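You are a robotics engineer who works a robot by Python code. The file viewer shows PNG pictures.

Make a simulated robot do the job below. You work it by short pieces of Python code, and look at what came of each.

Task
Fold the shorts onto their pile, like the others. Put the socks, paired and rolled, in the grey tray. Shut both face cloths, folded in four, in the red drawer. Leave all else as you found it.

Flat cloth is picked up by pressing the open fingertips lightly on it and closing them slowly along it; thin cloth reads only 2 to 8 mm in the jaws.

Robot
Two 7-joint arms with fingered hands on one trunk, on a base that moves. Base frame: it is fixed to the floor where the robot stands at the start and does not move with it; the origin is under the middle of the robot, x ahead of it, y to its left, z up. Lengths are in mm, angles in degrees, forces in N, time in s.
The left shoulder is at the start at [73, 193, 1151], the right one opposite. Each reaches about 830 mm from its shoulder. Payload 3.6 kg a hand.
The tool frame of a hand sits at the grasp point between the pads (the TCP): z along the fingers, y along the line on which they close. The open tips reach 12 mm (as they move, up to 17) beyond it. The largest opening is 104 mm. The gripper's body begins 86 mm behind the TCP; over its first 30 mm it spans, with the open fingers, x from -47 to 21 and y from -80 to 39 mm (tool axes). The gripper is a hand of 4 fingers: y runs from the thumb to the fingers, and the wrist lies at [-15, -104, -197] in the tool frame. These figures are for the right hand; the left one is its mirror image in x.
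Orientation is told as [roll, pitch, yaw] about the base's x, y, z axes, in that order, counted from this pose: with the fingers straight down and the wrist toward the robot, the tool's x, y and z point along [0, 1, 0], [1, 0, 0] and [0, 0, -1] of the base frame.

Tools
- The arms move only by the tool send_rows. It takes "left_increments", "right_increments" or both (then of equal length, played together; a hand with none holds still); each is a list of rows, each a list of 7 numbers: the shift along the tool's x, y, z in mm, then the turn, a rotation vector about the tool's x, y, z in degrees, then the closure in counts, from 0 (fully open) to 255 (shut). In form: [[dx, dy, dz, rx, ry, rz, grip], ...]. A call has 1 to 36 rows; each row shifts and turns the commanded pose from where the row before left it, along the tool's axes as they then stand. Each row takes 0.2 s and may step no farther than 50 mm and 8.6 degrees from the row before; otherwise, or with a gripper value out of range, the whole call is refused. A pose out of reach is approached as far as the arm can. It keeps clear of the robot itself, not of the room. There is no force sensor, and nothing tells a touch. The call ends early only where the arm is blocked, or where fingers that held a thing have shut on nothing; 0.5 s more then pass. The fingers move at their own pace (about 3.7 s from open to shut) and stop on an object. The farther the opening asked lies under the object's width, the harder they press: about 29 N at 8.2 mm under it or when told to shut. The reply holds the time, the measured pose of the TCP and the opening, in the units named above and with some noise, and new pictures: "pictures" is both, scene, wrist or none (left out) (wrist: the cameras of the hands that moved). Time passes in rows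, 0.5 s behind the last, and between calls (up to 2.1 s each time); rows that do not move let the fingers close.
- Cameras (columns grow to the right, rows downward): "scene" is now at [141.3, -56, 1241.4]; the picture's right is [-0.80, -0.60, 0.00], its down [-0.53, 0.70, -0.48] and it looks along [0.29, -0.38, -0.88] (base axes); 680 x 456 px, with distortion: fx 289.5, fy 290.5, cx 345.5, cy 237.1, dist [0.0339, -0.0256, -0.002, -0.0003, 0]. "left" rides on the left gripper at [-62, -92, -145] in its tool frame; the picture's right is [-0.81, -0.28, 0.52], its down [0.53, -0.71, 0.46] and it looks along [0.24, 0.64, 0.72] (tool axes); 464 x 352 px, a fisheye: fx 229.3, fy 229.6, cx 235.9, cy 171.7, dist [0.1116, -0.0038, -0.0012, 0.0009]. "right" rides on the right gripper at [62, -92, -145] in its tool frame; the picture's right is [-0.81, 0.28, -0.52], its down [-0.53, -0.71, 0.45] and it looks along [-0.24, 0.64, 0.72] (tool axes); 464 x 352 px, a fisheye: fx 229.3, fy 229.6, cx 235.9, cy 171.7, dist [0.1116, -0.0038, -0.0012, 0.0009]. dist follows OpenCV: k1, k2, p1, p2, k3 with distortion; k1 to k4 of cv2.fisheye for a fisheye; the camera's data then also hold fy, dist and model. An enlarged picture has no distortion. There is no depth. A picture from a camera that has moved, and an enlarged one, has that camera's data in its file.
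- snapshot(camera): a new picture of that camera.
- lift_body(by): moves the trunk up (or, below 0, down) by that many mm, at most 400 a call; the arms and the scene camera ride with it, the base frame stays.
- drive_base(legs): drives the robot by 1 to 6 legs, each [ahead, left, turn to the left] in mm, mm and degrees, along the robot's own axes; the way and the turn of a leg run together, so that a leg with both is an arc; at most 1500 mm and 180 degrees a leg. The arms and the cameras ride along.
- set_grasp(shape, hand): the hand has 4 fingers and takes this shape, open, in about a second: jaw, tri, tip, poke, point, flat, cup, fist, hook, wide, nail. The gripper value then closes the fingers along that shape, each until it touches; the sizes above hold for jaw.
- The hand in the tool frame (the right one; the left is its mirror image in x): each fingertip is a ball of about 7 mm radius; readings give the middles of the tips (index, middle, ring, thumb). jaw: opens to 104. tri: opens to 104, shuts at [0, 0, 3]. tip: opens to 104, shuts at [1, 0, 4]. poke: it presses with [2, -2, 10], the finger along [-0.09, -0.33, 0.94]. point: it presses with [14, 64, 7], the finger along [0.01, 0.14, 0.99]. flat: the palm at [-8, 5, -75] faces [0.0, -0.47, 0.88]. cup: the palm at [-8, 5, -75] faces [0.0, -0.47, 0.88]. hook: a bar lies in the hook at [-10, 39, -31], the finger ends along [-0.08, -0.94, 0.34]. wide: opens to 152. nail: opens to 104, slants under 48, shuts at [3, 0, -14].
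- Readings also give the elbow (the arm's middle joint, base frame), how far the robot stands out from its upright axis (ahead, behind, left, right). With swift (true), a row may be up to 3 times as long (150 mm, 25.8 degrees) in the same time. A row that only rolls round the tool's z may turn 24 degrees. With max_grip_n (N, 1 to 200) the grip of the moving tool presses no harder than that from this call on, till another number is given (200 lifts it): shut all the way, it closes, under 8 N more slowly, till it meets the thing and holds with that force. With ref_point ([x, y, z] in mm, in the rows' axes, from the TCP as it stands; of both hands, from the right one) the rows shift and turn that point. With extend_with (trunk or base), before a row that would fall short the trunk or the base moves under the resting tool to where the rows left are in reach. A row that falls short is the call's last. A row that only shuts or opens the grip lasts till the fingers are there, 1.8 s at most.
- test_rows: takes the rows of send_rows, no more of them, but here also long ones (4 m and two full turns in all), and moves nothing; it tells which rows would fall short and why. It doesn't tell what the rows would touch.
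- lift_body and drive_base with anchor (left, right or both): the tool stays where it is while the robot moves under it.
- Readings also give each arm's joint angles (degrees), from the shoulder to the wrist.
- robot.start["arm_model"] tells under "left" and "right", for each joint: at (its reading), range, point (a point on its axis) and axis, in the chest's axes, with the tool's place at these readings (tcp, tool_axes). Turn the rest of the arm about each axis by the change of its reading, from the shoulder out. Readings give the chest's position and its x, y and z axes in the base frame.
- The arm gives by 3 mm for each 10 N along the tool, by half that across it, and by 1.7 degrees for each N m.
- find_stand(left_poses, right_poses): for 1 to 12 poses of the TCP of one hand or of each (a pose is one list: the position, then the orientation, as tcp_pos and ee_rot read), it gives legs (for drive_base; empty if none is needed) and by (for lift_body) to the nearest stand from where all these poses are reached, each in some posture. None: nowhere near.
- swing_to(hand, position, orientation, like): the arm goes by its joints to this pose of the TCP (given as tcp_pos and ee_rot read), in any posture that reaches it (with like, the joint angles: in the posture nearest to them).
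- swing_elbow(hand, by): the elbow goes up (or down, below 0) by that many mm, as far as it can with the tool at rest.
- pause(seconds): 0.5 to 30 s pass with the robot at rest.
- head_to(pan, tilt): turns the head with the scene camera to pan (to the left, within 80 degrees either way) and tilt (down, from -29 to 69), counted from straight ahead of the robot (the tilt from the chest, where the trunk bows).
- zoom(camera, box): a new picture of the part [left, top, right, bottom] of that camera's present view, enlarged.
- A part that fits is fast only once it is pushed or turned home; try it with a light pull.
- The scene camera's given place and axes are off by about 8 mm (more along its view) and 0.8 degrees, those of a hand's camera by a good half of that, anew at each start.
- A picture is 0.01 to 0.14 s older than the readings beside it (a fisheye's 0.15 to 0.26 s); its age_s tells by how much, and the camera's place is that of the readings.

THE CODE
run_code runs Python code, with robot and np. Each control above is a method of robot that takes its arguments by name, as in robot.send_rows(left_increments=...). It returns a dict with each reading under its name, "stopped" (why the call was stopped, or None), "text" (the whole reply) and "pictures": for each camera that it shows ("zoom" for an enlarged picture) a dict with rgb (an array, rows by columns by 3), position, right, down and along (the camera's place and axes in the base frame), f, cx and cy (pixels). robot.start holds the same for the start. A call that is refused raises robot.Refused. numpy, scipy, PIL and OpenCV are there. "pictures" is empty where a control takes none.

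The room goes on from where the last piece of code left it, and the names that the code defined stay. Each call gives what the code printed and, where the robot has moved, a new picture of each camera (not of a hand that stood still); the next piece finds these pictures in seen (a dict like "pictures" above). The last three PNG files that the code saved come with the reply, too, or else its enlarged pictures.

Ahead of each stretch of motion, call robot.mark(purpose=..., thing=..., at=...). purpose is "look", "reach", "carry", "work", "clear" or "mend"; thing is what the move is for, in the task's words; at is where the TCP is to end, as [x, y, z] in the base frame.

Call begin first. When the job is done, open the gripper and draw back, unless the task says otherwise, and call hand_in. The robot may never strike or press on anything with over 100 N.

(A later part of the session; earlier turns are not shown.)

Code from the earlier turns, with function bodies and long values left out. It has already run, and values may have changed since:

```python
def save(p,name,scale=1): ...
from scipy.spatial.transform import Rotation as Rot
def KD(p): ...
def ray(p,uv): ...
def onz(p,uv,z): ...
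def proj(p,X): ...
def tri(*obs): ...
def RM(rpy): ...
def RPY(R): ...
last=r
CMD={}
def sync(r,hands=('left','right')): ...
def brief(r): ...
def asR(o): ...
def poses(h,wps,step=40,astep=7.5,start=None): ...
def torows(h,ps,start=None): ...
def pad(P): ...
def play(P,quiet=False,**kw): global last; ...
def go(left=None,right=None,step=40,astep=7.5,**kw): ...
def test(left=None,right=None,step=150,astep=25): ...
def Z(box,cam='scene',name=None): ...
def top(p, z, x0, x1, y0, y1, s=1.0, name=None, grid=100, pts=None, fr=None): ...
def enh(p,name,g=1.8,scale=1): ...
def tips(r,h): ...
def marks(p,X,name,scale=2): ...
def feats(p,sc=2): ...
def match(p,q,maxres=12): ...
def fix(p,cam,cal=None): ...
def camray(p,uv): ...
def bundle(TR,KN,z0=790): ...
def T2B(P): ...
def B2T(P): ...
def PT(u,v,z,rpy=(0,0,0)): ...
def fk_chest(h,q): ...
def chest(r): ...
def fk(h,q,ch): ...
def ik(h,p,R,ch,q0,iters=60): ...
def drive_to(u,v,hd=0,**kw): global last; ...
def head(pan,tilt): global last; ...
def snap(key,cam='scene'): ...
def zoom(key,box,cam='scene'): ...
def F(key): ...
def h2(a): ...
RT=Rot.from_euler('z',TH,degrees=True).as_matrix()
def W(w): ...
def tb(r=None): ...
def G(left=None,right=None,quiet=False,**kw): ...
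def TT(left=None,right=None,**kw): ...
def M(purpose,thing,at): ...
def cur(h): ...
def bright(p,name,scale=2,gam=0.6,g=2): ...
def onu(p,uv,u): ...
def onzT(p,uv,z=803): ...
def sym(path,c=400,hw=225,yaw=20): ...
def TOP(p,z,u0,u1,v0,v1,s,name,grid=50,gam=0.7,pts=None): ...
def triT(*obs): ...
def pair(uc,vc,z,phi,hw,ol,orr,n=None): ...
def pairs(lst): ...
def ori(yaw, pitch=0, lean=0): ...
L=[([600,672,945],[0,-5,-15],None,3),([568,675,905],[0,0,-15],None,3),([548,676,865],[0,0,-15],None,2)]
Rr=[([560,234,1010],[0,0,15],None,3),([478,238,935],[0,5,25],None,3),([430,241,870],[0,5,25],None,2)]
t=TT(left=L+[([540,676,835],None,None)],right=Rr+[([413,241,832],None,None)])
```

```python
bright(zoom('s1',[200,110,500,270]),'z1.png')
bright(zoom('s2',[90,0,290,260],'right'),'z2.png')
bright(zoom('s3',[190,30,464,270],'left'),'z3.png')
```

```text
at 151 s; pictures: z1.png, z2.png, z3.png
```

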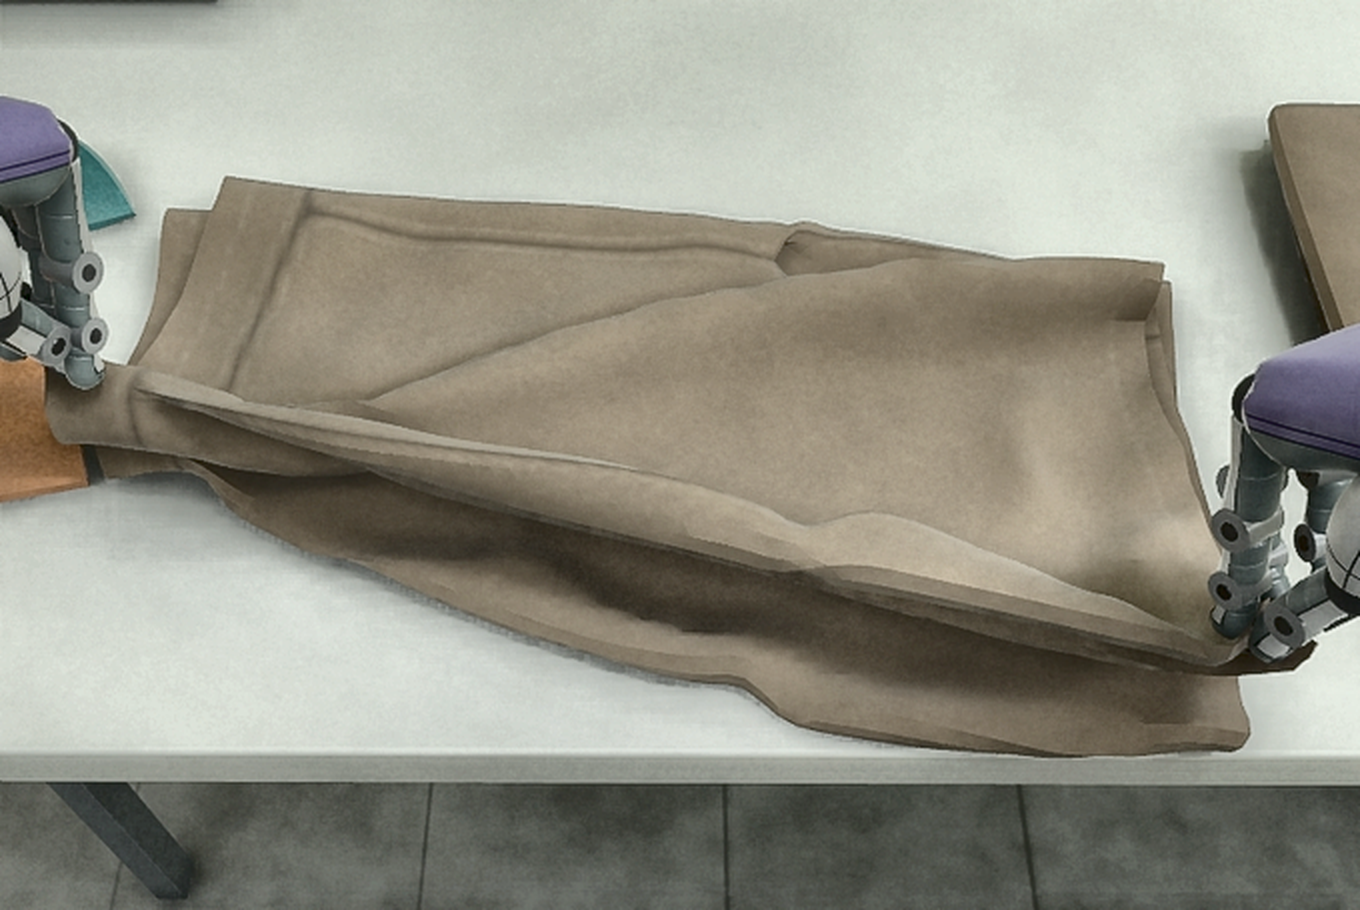

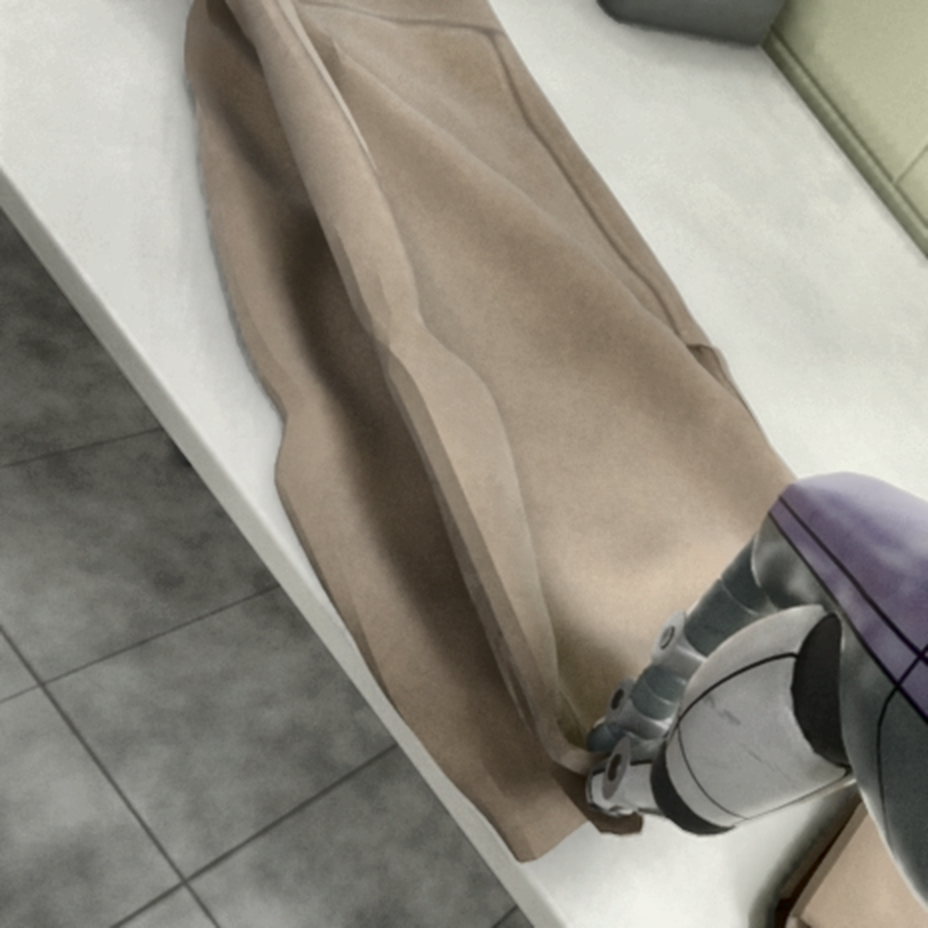

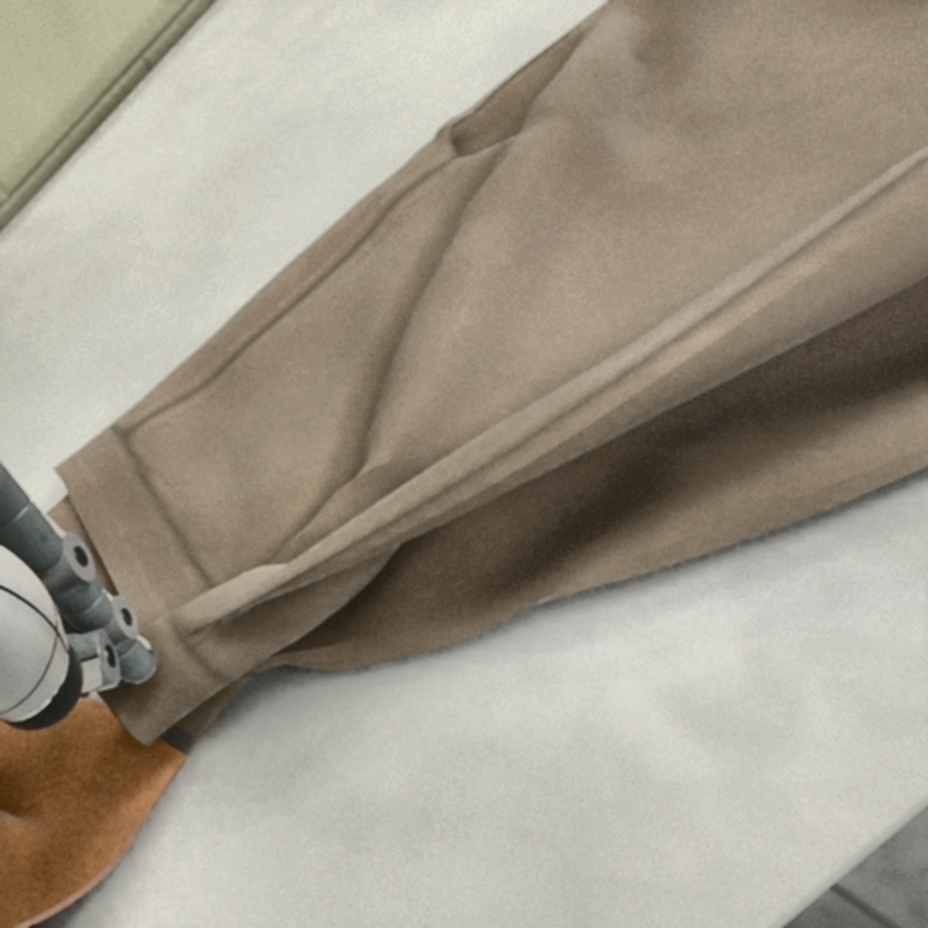

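```python
def rotv(rpy,a): return Rot.from_euler('y',a,degrees=True).as_matrix()@asR(rpy)
L=[([540,668,862],rotv([0,0,-20],-40),None,6),([540,668,840],None,None,2)]
Rr=[([415,252,860],rotv([0,0,20],-40),None,6),([413,250,836],None,None,2)]
t=TT(left=L,right=Rr)
if 'every row' in t['text']:
    M('work','shorts',[413,250,836])
    G(left=L,right=Rr)
    bright(zoom('s1',[200,110,500,280]),'z1.png')
```

```text
right hand would fall short: row 2, 3, 4, 5, 6 (row 2: joint 4 at its end (1 is at the shoulder); short by 3.0 mm and 4.0 degrees; another posture of the arm reaches the last pose; with extend_with the robot looks for a place from which the rows are in reach)
at 151 s; pictures: scene
```

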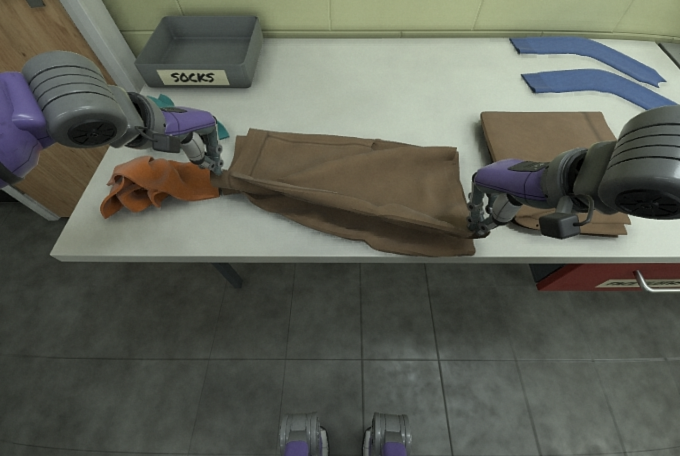

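```python
for yaw in (30,40,50):
    L=[([542,668,855],rotv([0,0,-20],-20),None,3),([540,668,840],rotv([0,0,-20],-40),None,4)]
    Rr=[([420,250,848],rotv([0,0,yaw],-10),None,3),([413,250,836],rotv([0,0,yaw],-40),None,4)]
    t=TT(left=L,right=Rr)
    if 'every row' in t['text']:
        print(yaw)
        M('work','shorts',[413,250,836])
        G(left=L,right=Rr)
        bright(zoom('s1',[200,110,500,280]),'z1.png'); break
```

```text
right hand would fall short: row 4, 5, 6 (row 4: joint 4 at its end (1 is at the shoulder); short by 2.0 mm and 4.0 degrees; another posture of the arm reaches the last pose; with extend_with the robot looks for a place from which the rows are in reach)
every row is in reach
40
t=153.4 stop=None base=[ 28.  444.1] hd=-0.2 chestz=1163.7
 left: [540.5 668.  838.7] [ 15.9 -36.9 -25.6] w=0.0 g=255 cmd=[540. 668. 840.] lowtip=826.2 q=[78, 72, -92, 123, -40, -46, 99]
 right: [413.5 250.1 835.6] [-28.1 -29.5  47.5] w=0.0 g=255 cmd=[413. 250. 836.] lowtip=822.0 q=[52, 83, -81, 140, -56, -43, 85]
at 153 s; pictures: scene, right, left, z1.png
```

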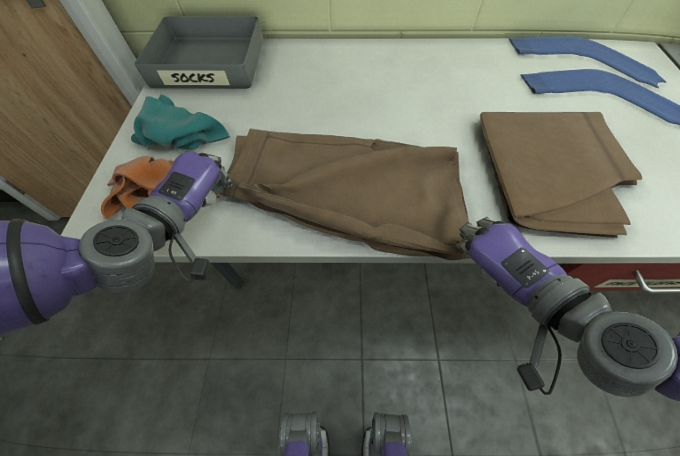

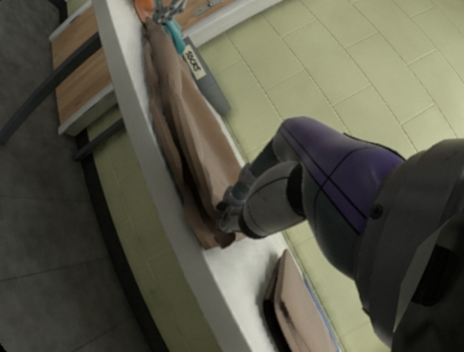

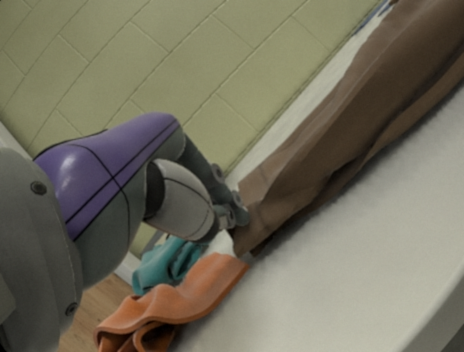

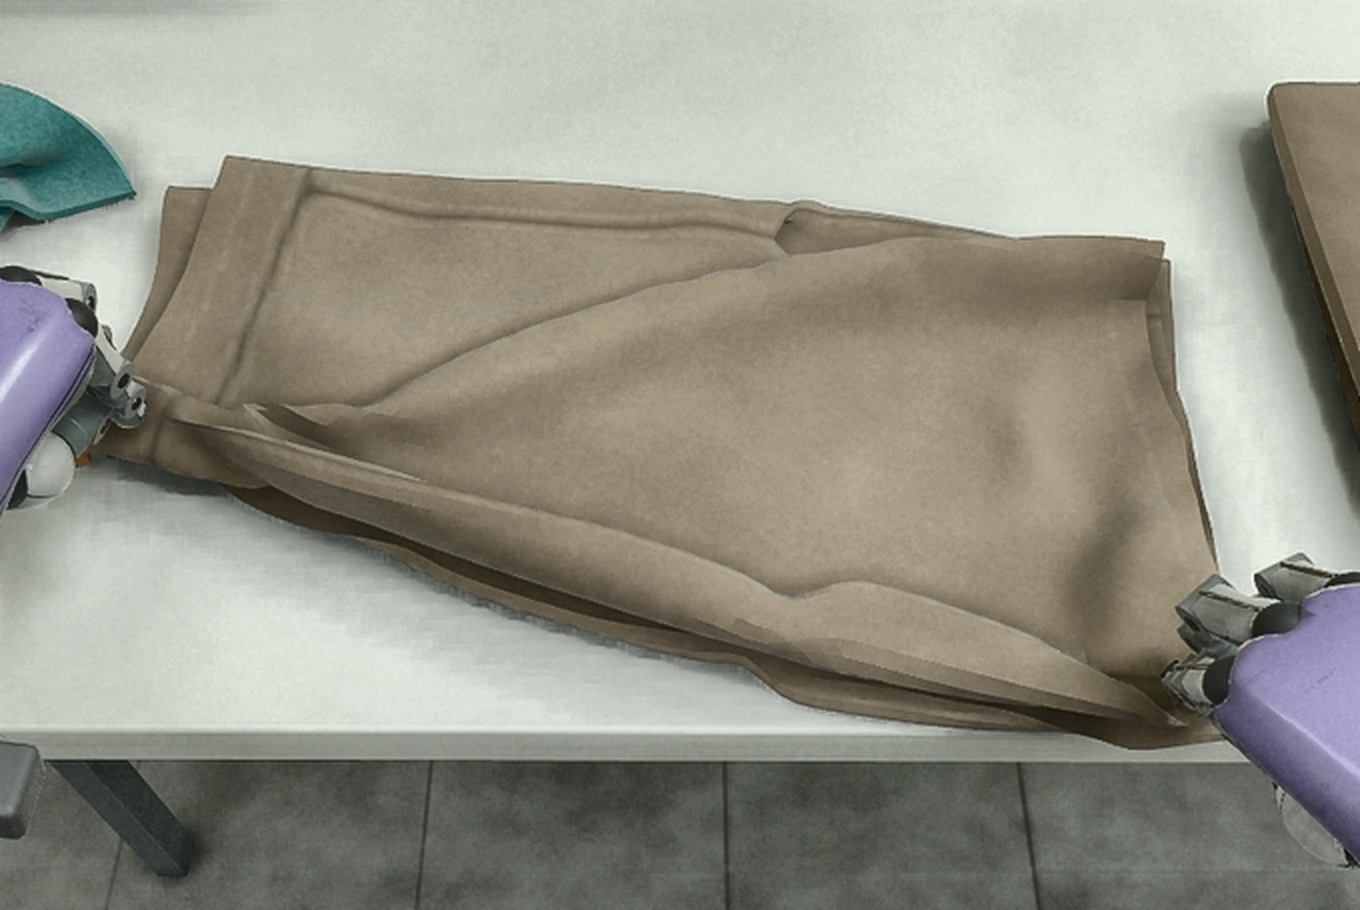

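```python
def back(h,d,dz=0):
    R=RT.T@CMD[h][1]; return cur(h)-R[:,2]*d+[0,0,dz]
L=[(None,None,185),(back('left',35,8),None,170,3),([520,760,960],[0,0,-40],140,5)]
Rr=[(None,None,185),(back('right',30,0)+[8,-15,0],[-18,-20,50],170,3),([470,110,950],[0,0,45],140,5)]
t=TT(left=L,right=Rr)
if 'every row' in t['text']:
    M('clear','shorts',[470,110,950])
    G(left=L,right=Rr)
    bright(zoom('s1',[200,110,500,280]),'z1.png')
    TOP(F('s1'),812,380,780,160,740,2,'z2.png')
```

```text
every row is in reach
t=156.9 stop=None base=[ 28.  444.1] hd=-0.2 chestz=1162.6
 left: [521.  759.9 958.9] [  0.2  -0.1 -40.2] w=46.1 g=140 cmd=[520. 760. 960.] lowtip=947.3 q=[112, 81, -81, 108, 99, -56, -16]
 right: [471.1 109.9 950.1] [ 0.   0.1 45. ] w=44.4 g=140 cmd=[470. 110. 950.] lowtip=938.6 q=[5, 147, -24, 113, 40, 31, 62]
at 157 s; pictures: scene, right, left, z1.png, z2.png
```

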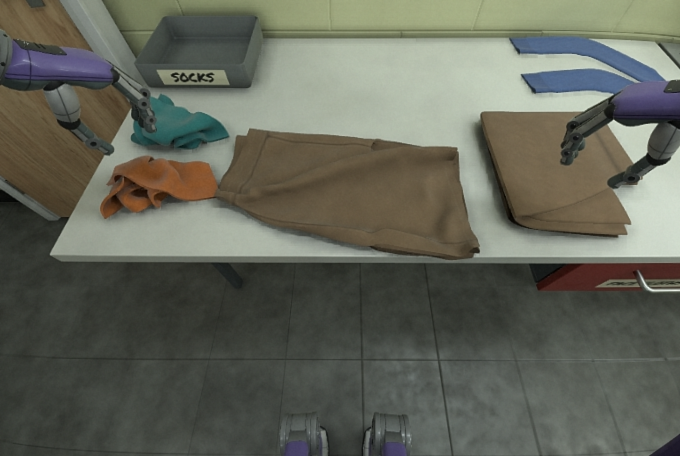

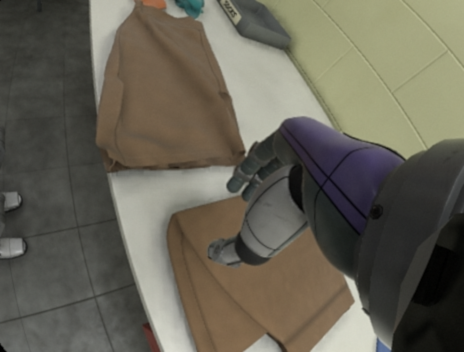

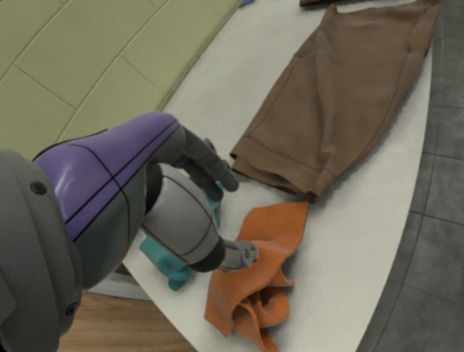

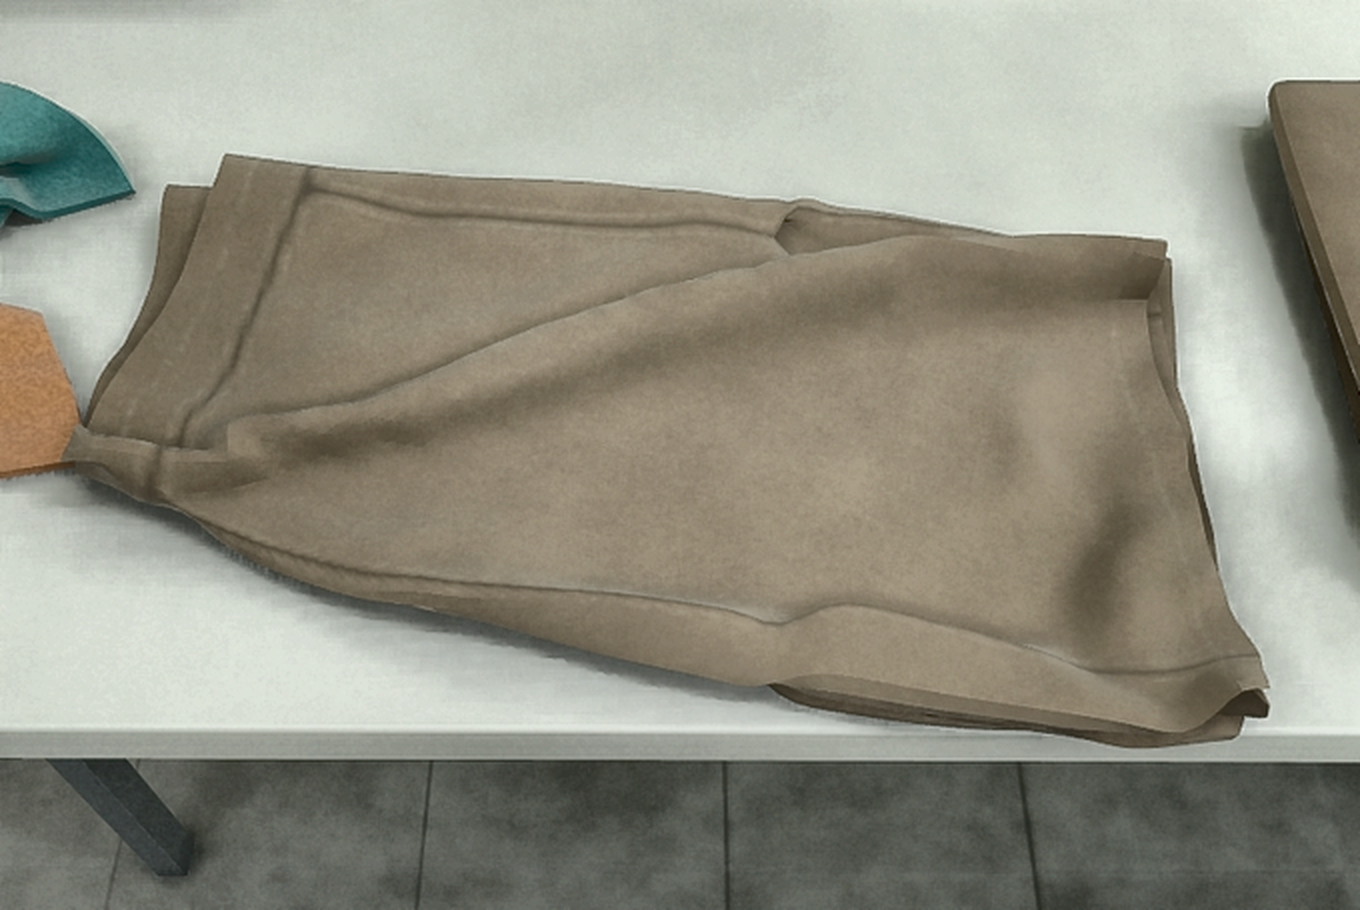

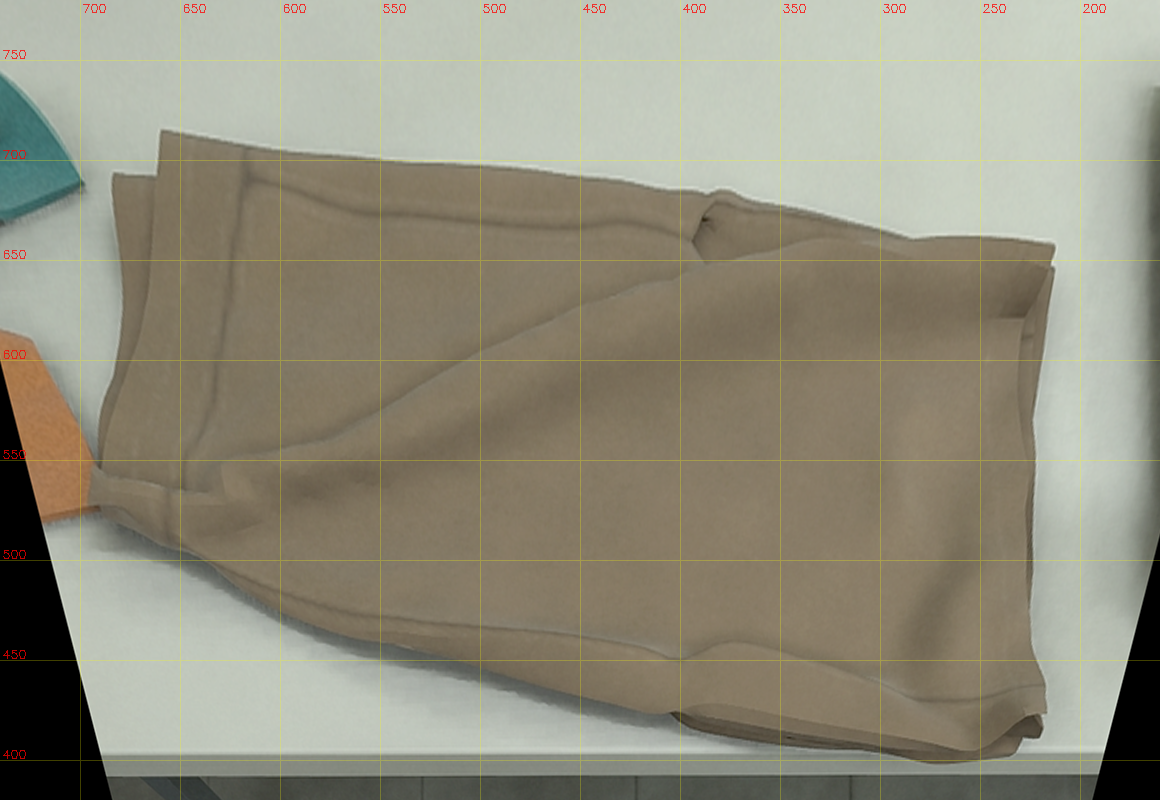

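```python
M('reach','shorts',[640,245,900])
drive_to(32,200)
head(0,55)
bright(zoom('s1',[270,130,470,300]),'z1.png')
TOP(F('s1'),808,380,700,170,400,3,'z2.png',grid=20)
TOP(zoom('s2',[330,110,560,290]),826,400,800,-150,200,2.5,'z3.png',grid=20)
```

```text
t=159.5 stopped=None base=[72.0, 191.4, -9.8] chest=[125.6, 180.7, 1162.6] trunk=[-386.0, 150.0]
 left: [607.0, 416.7, 958.7] [0.1, 0.2, -49.9] w=46.1 q=[111.6, 81.3, -80.9, 108.0, 98.9, -56.0, -16.1] elb=[303.0, 655.0, 1147.0] | cmd [607.  416.7 958.7]
 right: [446.9, -215.1, 949.2] [0.0, 0.0, 35.2] w=44.4 q=[5.0, 146.5, -23.7, 113.3, 40.6, 30.8, 61.6] elb=[205.0, -213.0, 1373.0] | cmd [ 446.9 -215.1  949.2]
base in T [ 37.3 201.1] 0.29999999999999893
at 161 s; pictures: scene, right, left, z1.png, z2.png, z3.png
```

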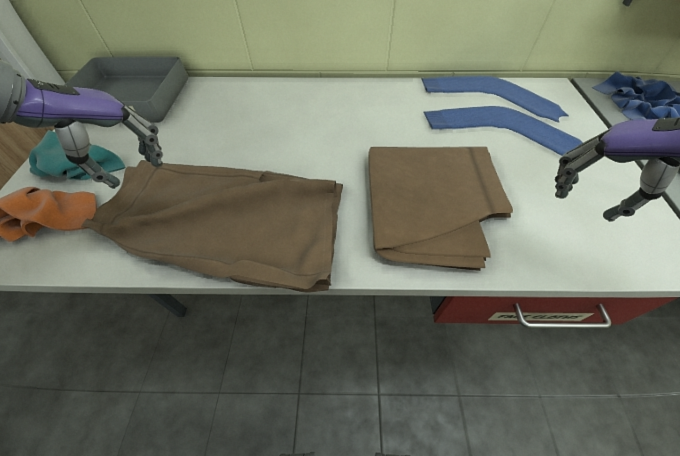

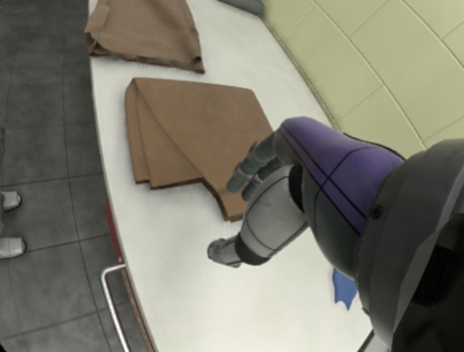

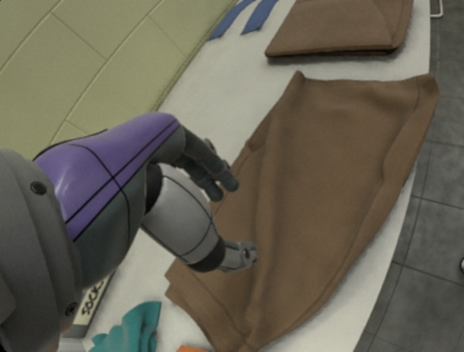

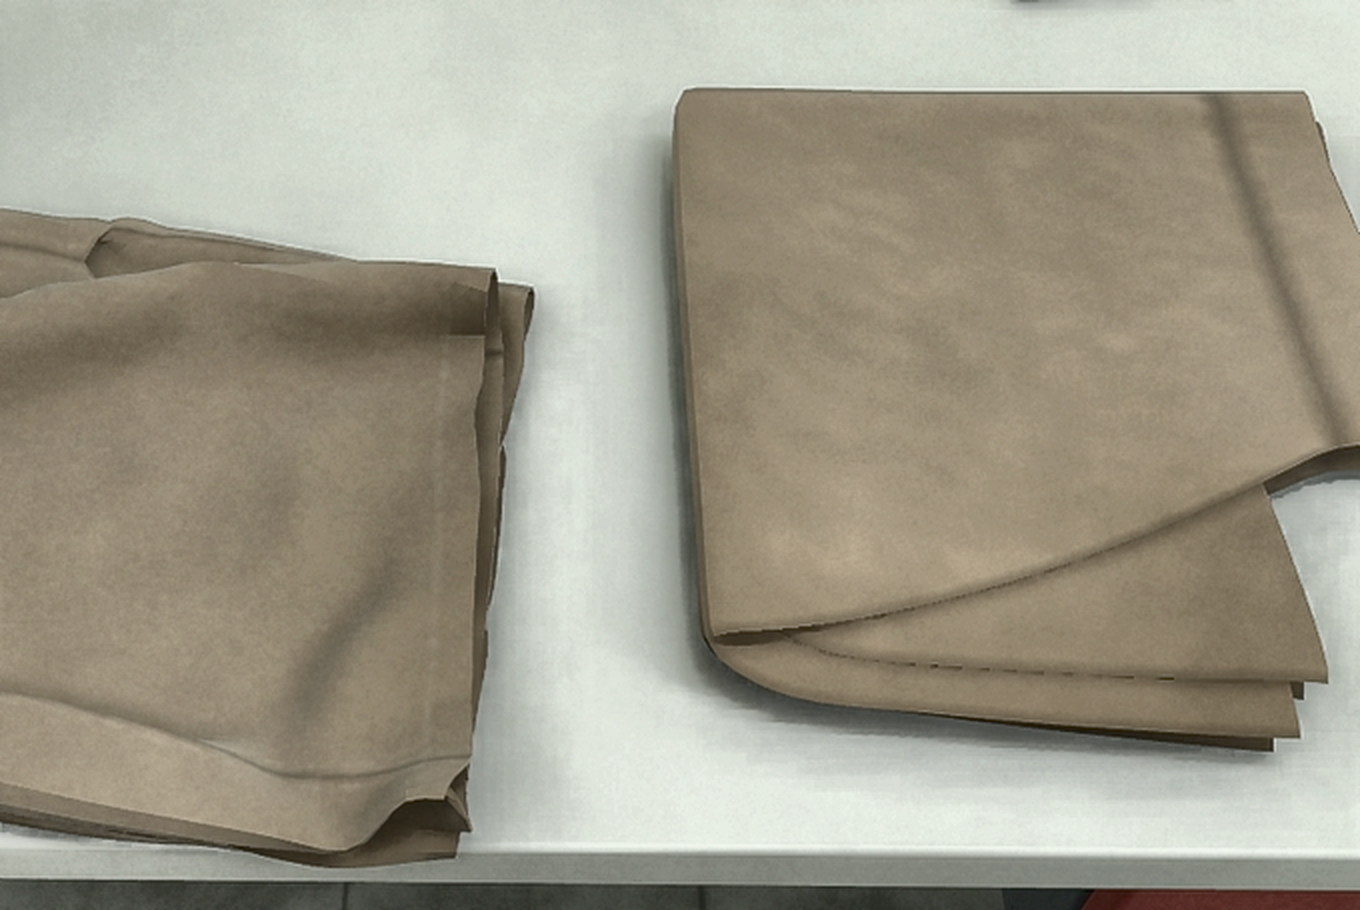

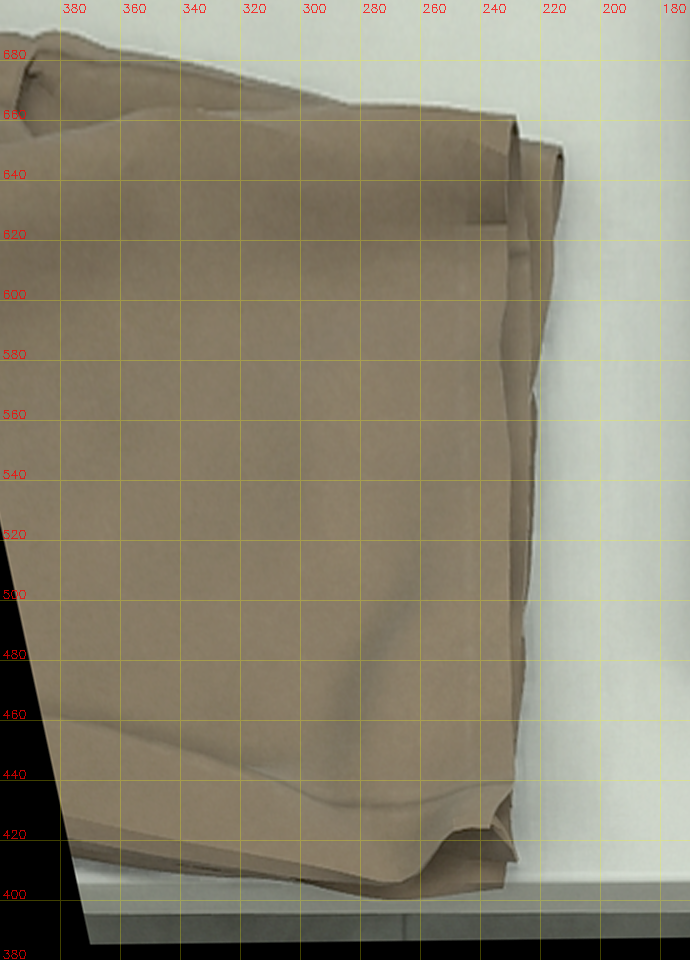

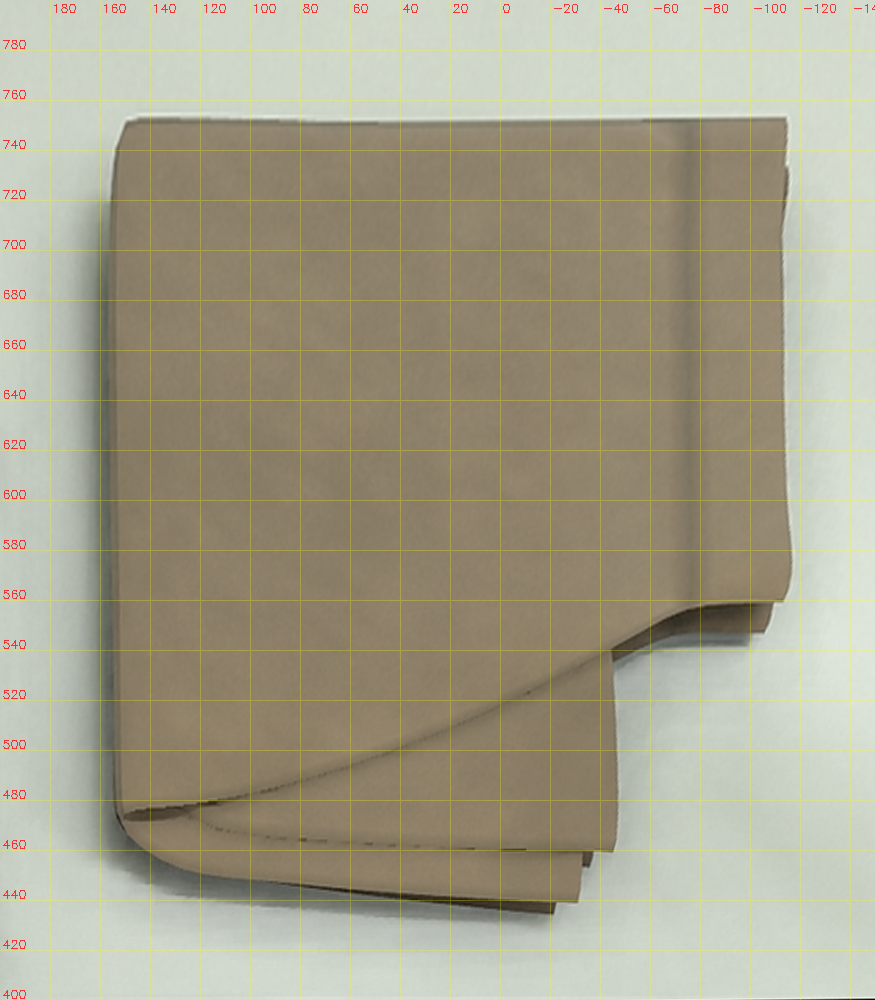

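```python
L=[([440,260,900],[0,3,-85],157,8),([432,233,850],[0,3,-88],157,3),([432,233,826],None,None,2),([432,233,812.5],None,None,2)]
Rr=[([640,235,910],[0,3,18],157,8),([646,255,850],[0,3,15],157,3),([646,255,826],None,None,2),([646,255,812.5],None,None,2)]
L2=[([432,240,850],None,None),([460,190,950],[0,0,-80],None),([500,70,930],[0,0,-70],None),([510,-20,850],[0,0,-70],None)]
R2=[([640,253,850],None,None),([668,205,950],[0,0,15],None),([708,85,930],[0,0,15],None),([718,-10,850],[0,0,10],None)]
t=TT(left=L+L2,right=Rr+R2)
if 'every row' in t['text']:
    G(left=L,right=Rr)
    bright(zoom('t',[130,110,320,290],'right'),'z1.png',1.5);bright(zoom('t',[140,110,330,290],'left'),'z2.png',1.5)
    print(B2T(tips(last,'left')),B2T(tips(last,'right')))
```

```text
left hand would fall short: row 18 (row 18: the arm would meet the other arm; short by 103.0 mm and 8.0 degrees; another posture of the arm reaches the last pose; with extend_with the robot looks for a place from which the rows are in reach)
right hand would fall short: row 7, 8, 9, 10, 11, 12, 13, 14, 15, 16, 17, 18, 19, 20 (row 7: joint 5, 7 at its end (1 is at the shoulder); short by 35.0 mm and 3.0 degrees; another posture of the arm reaches the last pose; with extend_with the robot looks for a place from which the rows are in reach)
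at 161 s; pictures: scene
```

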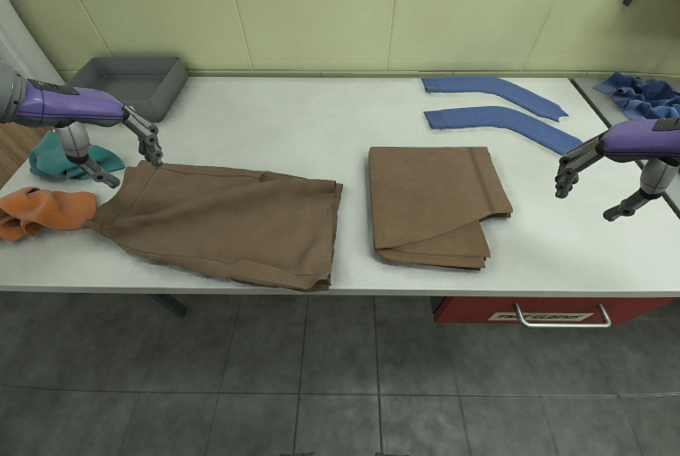

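```python
def simswing(h,pos,o,like):
    ch=chest(last); q,ok=ik(h,T2B(pos),RT@asR(o),ch,like); q0=np.array(last[h+'_joint angles'])
    print(ok,q)
    for s in np.linspace(0,1,7):
        p,R,pts,_=fk(h,q0+(q-q0)*s,ch); print(B2T(p),RPY(RT.T@R),'wrist',B2T(pts[6]),'elb',B2T(pts[3]))
    return q
def swing(h,pos,o,like=None):
    global last
    kw={} if like is None else {'like':[float(a) for a in like]}
    r=robot.swing_to(hand=h,position=[float(a) for a in T2B(pos)],orientation=[float(a) for a in RPY(RT@asR(o))],**kw)
    last=r; sync(r,[h]); tb(r); return r
q=simswing('right',[640,220,950],[0,3,18],[100,40,-70,105,50,-75,60])
```

```text
True [107.9  19.5 -73.9  86.9  53.7 -77.9  47. ]
[ 477.4 -132.2  949.6] [-0.1  0.1 45.3] wrist [ 437.9 -193.  1103.1] elb [ 239.2 -172.5 1373. ]
[ 511.4 -241.2  957.7] [ -6.3 -12.7  20.8] wrist [ 414.2 -276.2 1092.4] elb [ 156.1 -254.3 1316.2]
[ 529.5 -282.1  908. ] [  1.  -17.7  -0.1] wrist [ 415.1 -299.5 1032.2] elb [ 122.7 -298.1 1213.8]
[ 573.4 -224.6  843.5] [ 11.1 -13.  -10.9] wrist [ 464.2 -248.6  971.3] elb [ 155.3 -297.8 1108.4]
[631.4 -86.8 824.5] [16.2 -5.3 -7.9] wrist [ 540.  -131.8  960.3] elb [ 240.  -254.  1043.1]
[661.   79.1 868.9] [13.3 -0.   4.2] wrist [ 593.5   24.2 1014.6] elb [ 339.3 -173.4 1042.2]
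[640. 220. 950.] [ 0.  3. 18.] wrist [ 584.5  186.2 1106.8] elb [ 409.1  -67.7 1100.9]
at 161 s; pictures: none, as the robot has not moved
```

```python
M('reach','shorts',[640,200,980])
swing('right',[640,200,980],[0,3,18],[108,25,-72,90,55,-78,47])
L=[([440,260,900],[0,3,-85],157,8),([432,233,850],[0,3,-88],157,3),([432,233,826],None,None,2),([432,233,812.5],None,None,2)]
Rr=[([644,250,900],[0,3,16],157,8),([646,255,850],[0,3,15],157,3),([646,255,826],None,None,2),([646,255,812.5],None,None,2)]
t=TT(left=L+L2,right=Rr+R2)
```

```text
t=164.9 stop=None base=[ 37.3 201.6] hd=0.3 chestz=1162.5
 left: [524.3 518.2 958.4] [  0.    0.1 -39.8] w=46.1 g=140 cmd=[524.5 516.7 958.7] lowtip=946.6 q=[112, 81, -81, 108, 99, -56, -16]
 right: [640.3 200.4 979.9] [-0.2  3.3 17.9] w=44.4 g=140 cmd=[640.3 200.4 979.9] lowtip=966.7 q=[111, 22, -73, 88, 58, -80, 46]
every row is in reach
at 165 s; pictures: scene, right
```

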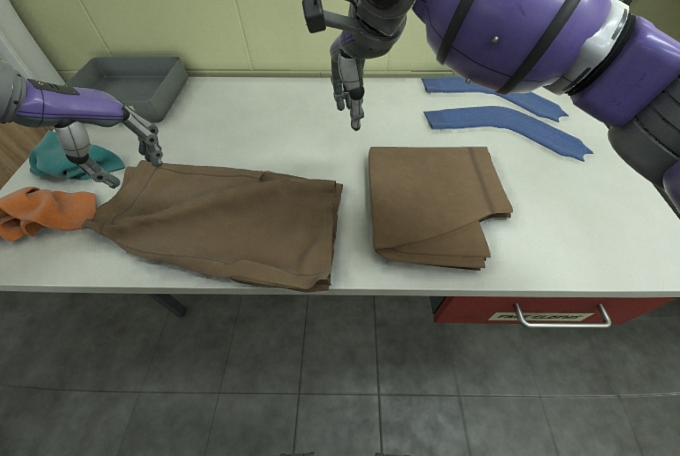

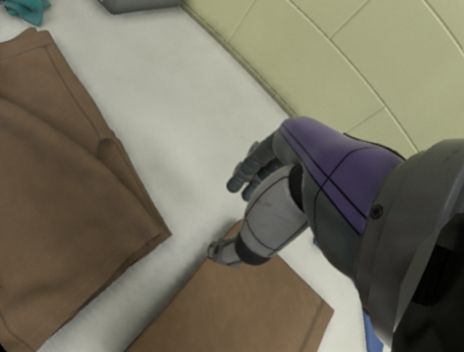

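```python
M('reach','shorts',[646,255,812.5])
G(left=L,right=Rr)
bright(zoom('t',[130,110,320,290],'right'),'z1.png',1.5);bright(zoom('t',[140,110,330,290],'left'),'z2.png',1.5)
print(B2T(tips(last,'left')),B2T(tips(last,'right')))
```

```text
t=168.2 stop=None base=[ 37.3 201.6] hd=0.3 chestz=1163.1
 left: [432.1 233.8 814. ] [ -0.1   3.  -88. ] w=38.9 g=157 cmd=[432.  233.  812.5] lowtip=800.9 q=[99, 44, -93, 116, 81, -49, -20]
 right: [647.3 256.  814.3] [ 0.2  2.9 15.4] w=39.4 g=157 cmd=[646.  255.  812.5] lowtip=802.1 q=[97, 12, -82, 74, 42, -65, 53]
[[426.4 208.2 808.2]
 [444.2 207.7 807.9]
 [459.8 206.4 811.5]
 [430.7 261.7 813. ]] [[671.6 269.3 809.3]
 [676.1 253.1 809.1]
 [682.1 236.3 812.2]
 [620.7 248.8 813.2]]
at 169 s; pictures: scene, right, left, z1.png, z2.png
```

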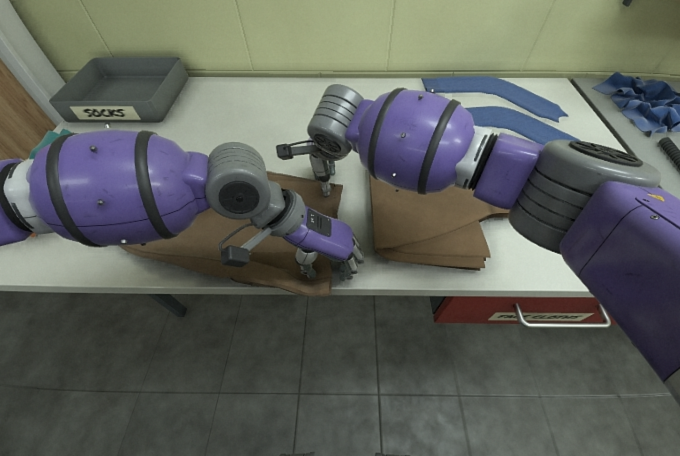

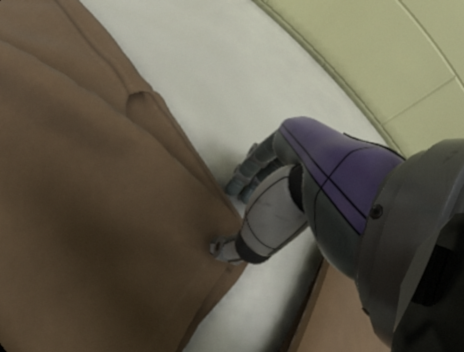

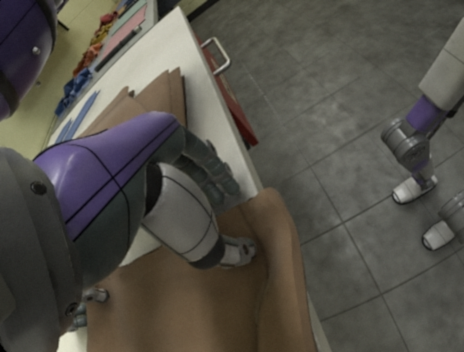

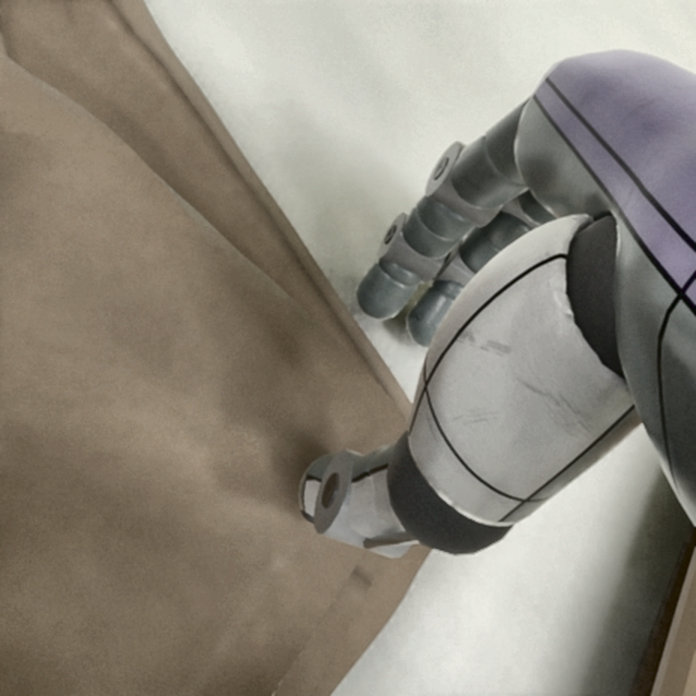

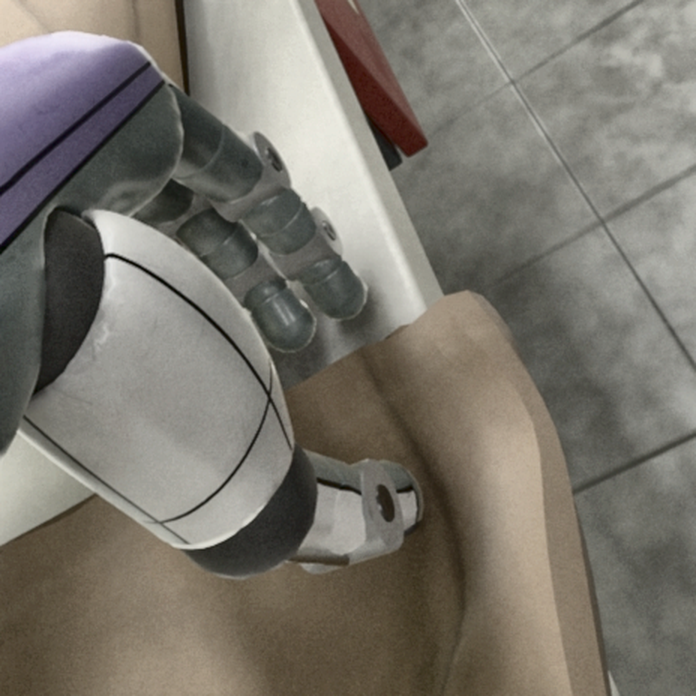

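```python
G(left=[([432,244,812.5],[0,7,-88],255,6),(None,None,255,1)],right=[([636,252,812.5],[0,7,15],255,6),(None,None,255,1)])
M('carry','shorts',[640,245,880])
G(left=[([432,243,835],None,None,2),([436,236,880],[0,0,-85],None,3)],right=[([636,251,835],None,None,2),([640,245,880],[0,0,15],None,3)])
bright(snap('t','right'),'z1.png');bright(snap('t','left'),'z2.png');bright(zoom('t',[230,130,430,310]),'z3.png')
```

```text
t=170.9 stop=None base=[ 37.3 201.6] hd=0.3 chestz=1163.0
 left: [432.3 244.6 814.3] [  0.3   6.9 -88.2] w=0.0 g=255 cmd=[432.  244.  812.5] lowtip=802.1 q=[101, 44, -93, 116, 79, -53, -18]
 right: [638.  252.9 815.5] [ 0.4  6.4 15.1] w=0.0 g=255 cmd=[636.  252.  812.5] lowtip=802.7 q=[98, 11, -81, 74, 45, -68, 51]
t=173.1 stop=None base=[ 37.3 201.6] hd=0.3 chestz=1163.3
 left: [435.4 236.3 879.9] [  0.    0.1 -85.2] w=0.0 g=255 cmd=[436. 236. 880.] lowtip=868.1 q=[104, 48, -87, 121, 86, -52, -16]
 right: [640.  244.6 880.2] [ 0.3 -0.2 15.1] w=0.0 g=255 cmd=[640. 245. 880.] lowtip=869.3 q=[102, 17, -79, 86, 43, -71, 56]
at 173 s; pictures: scene, right, left, z1.png, z2.png, z3.png
```

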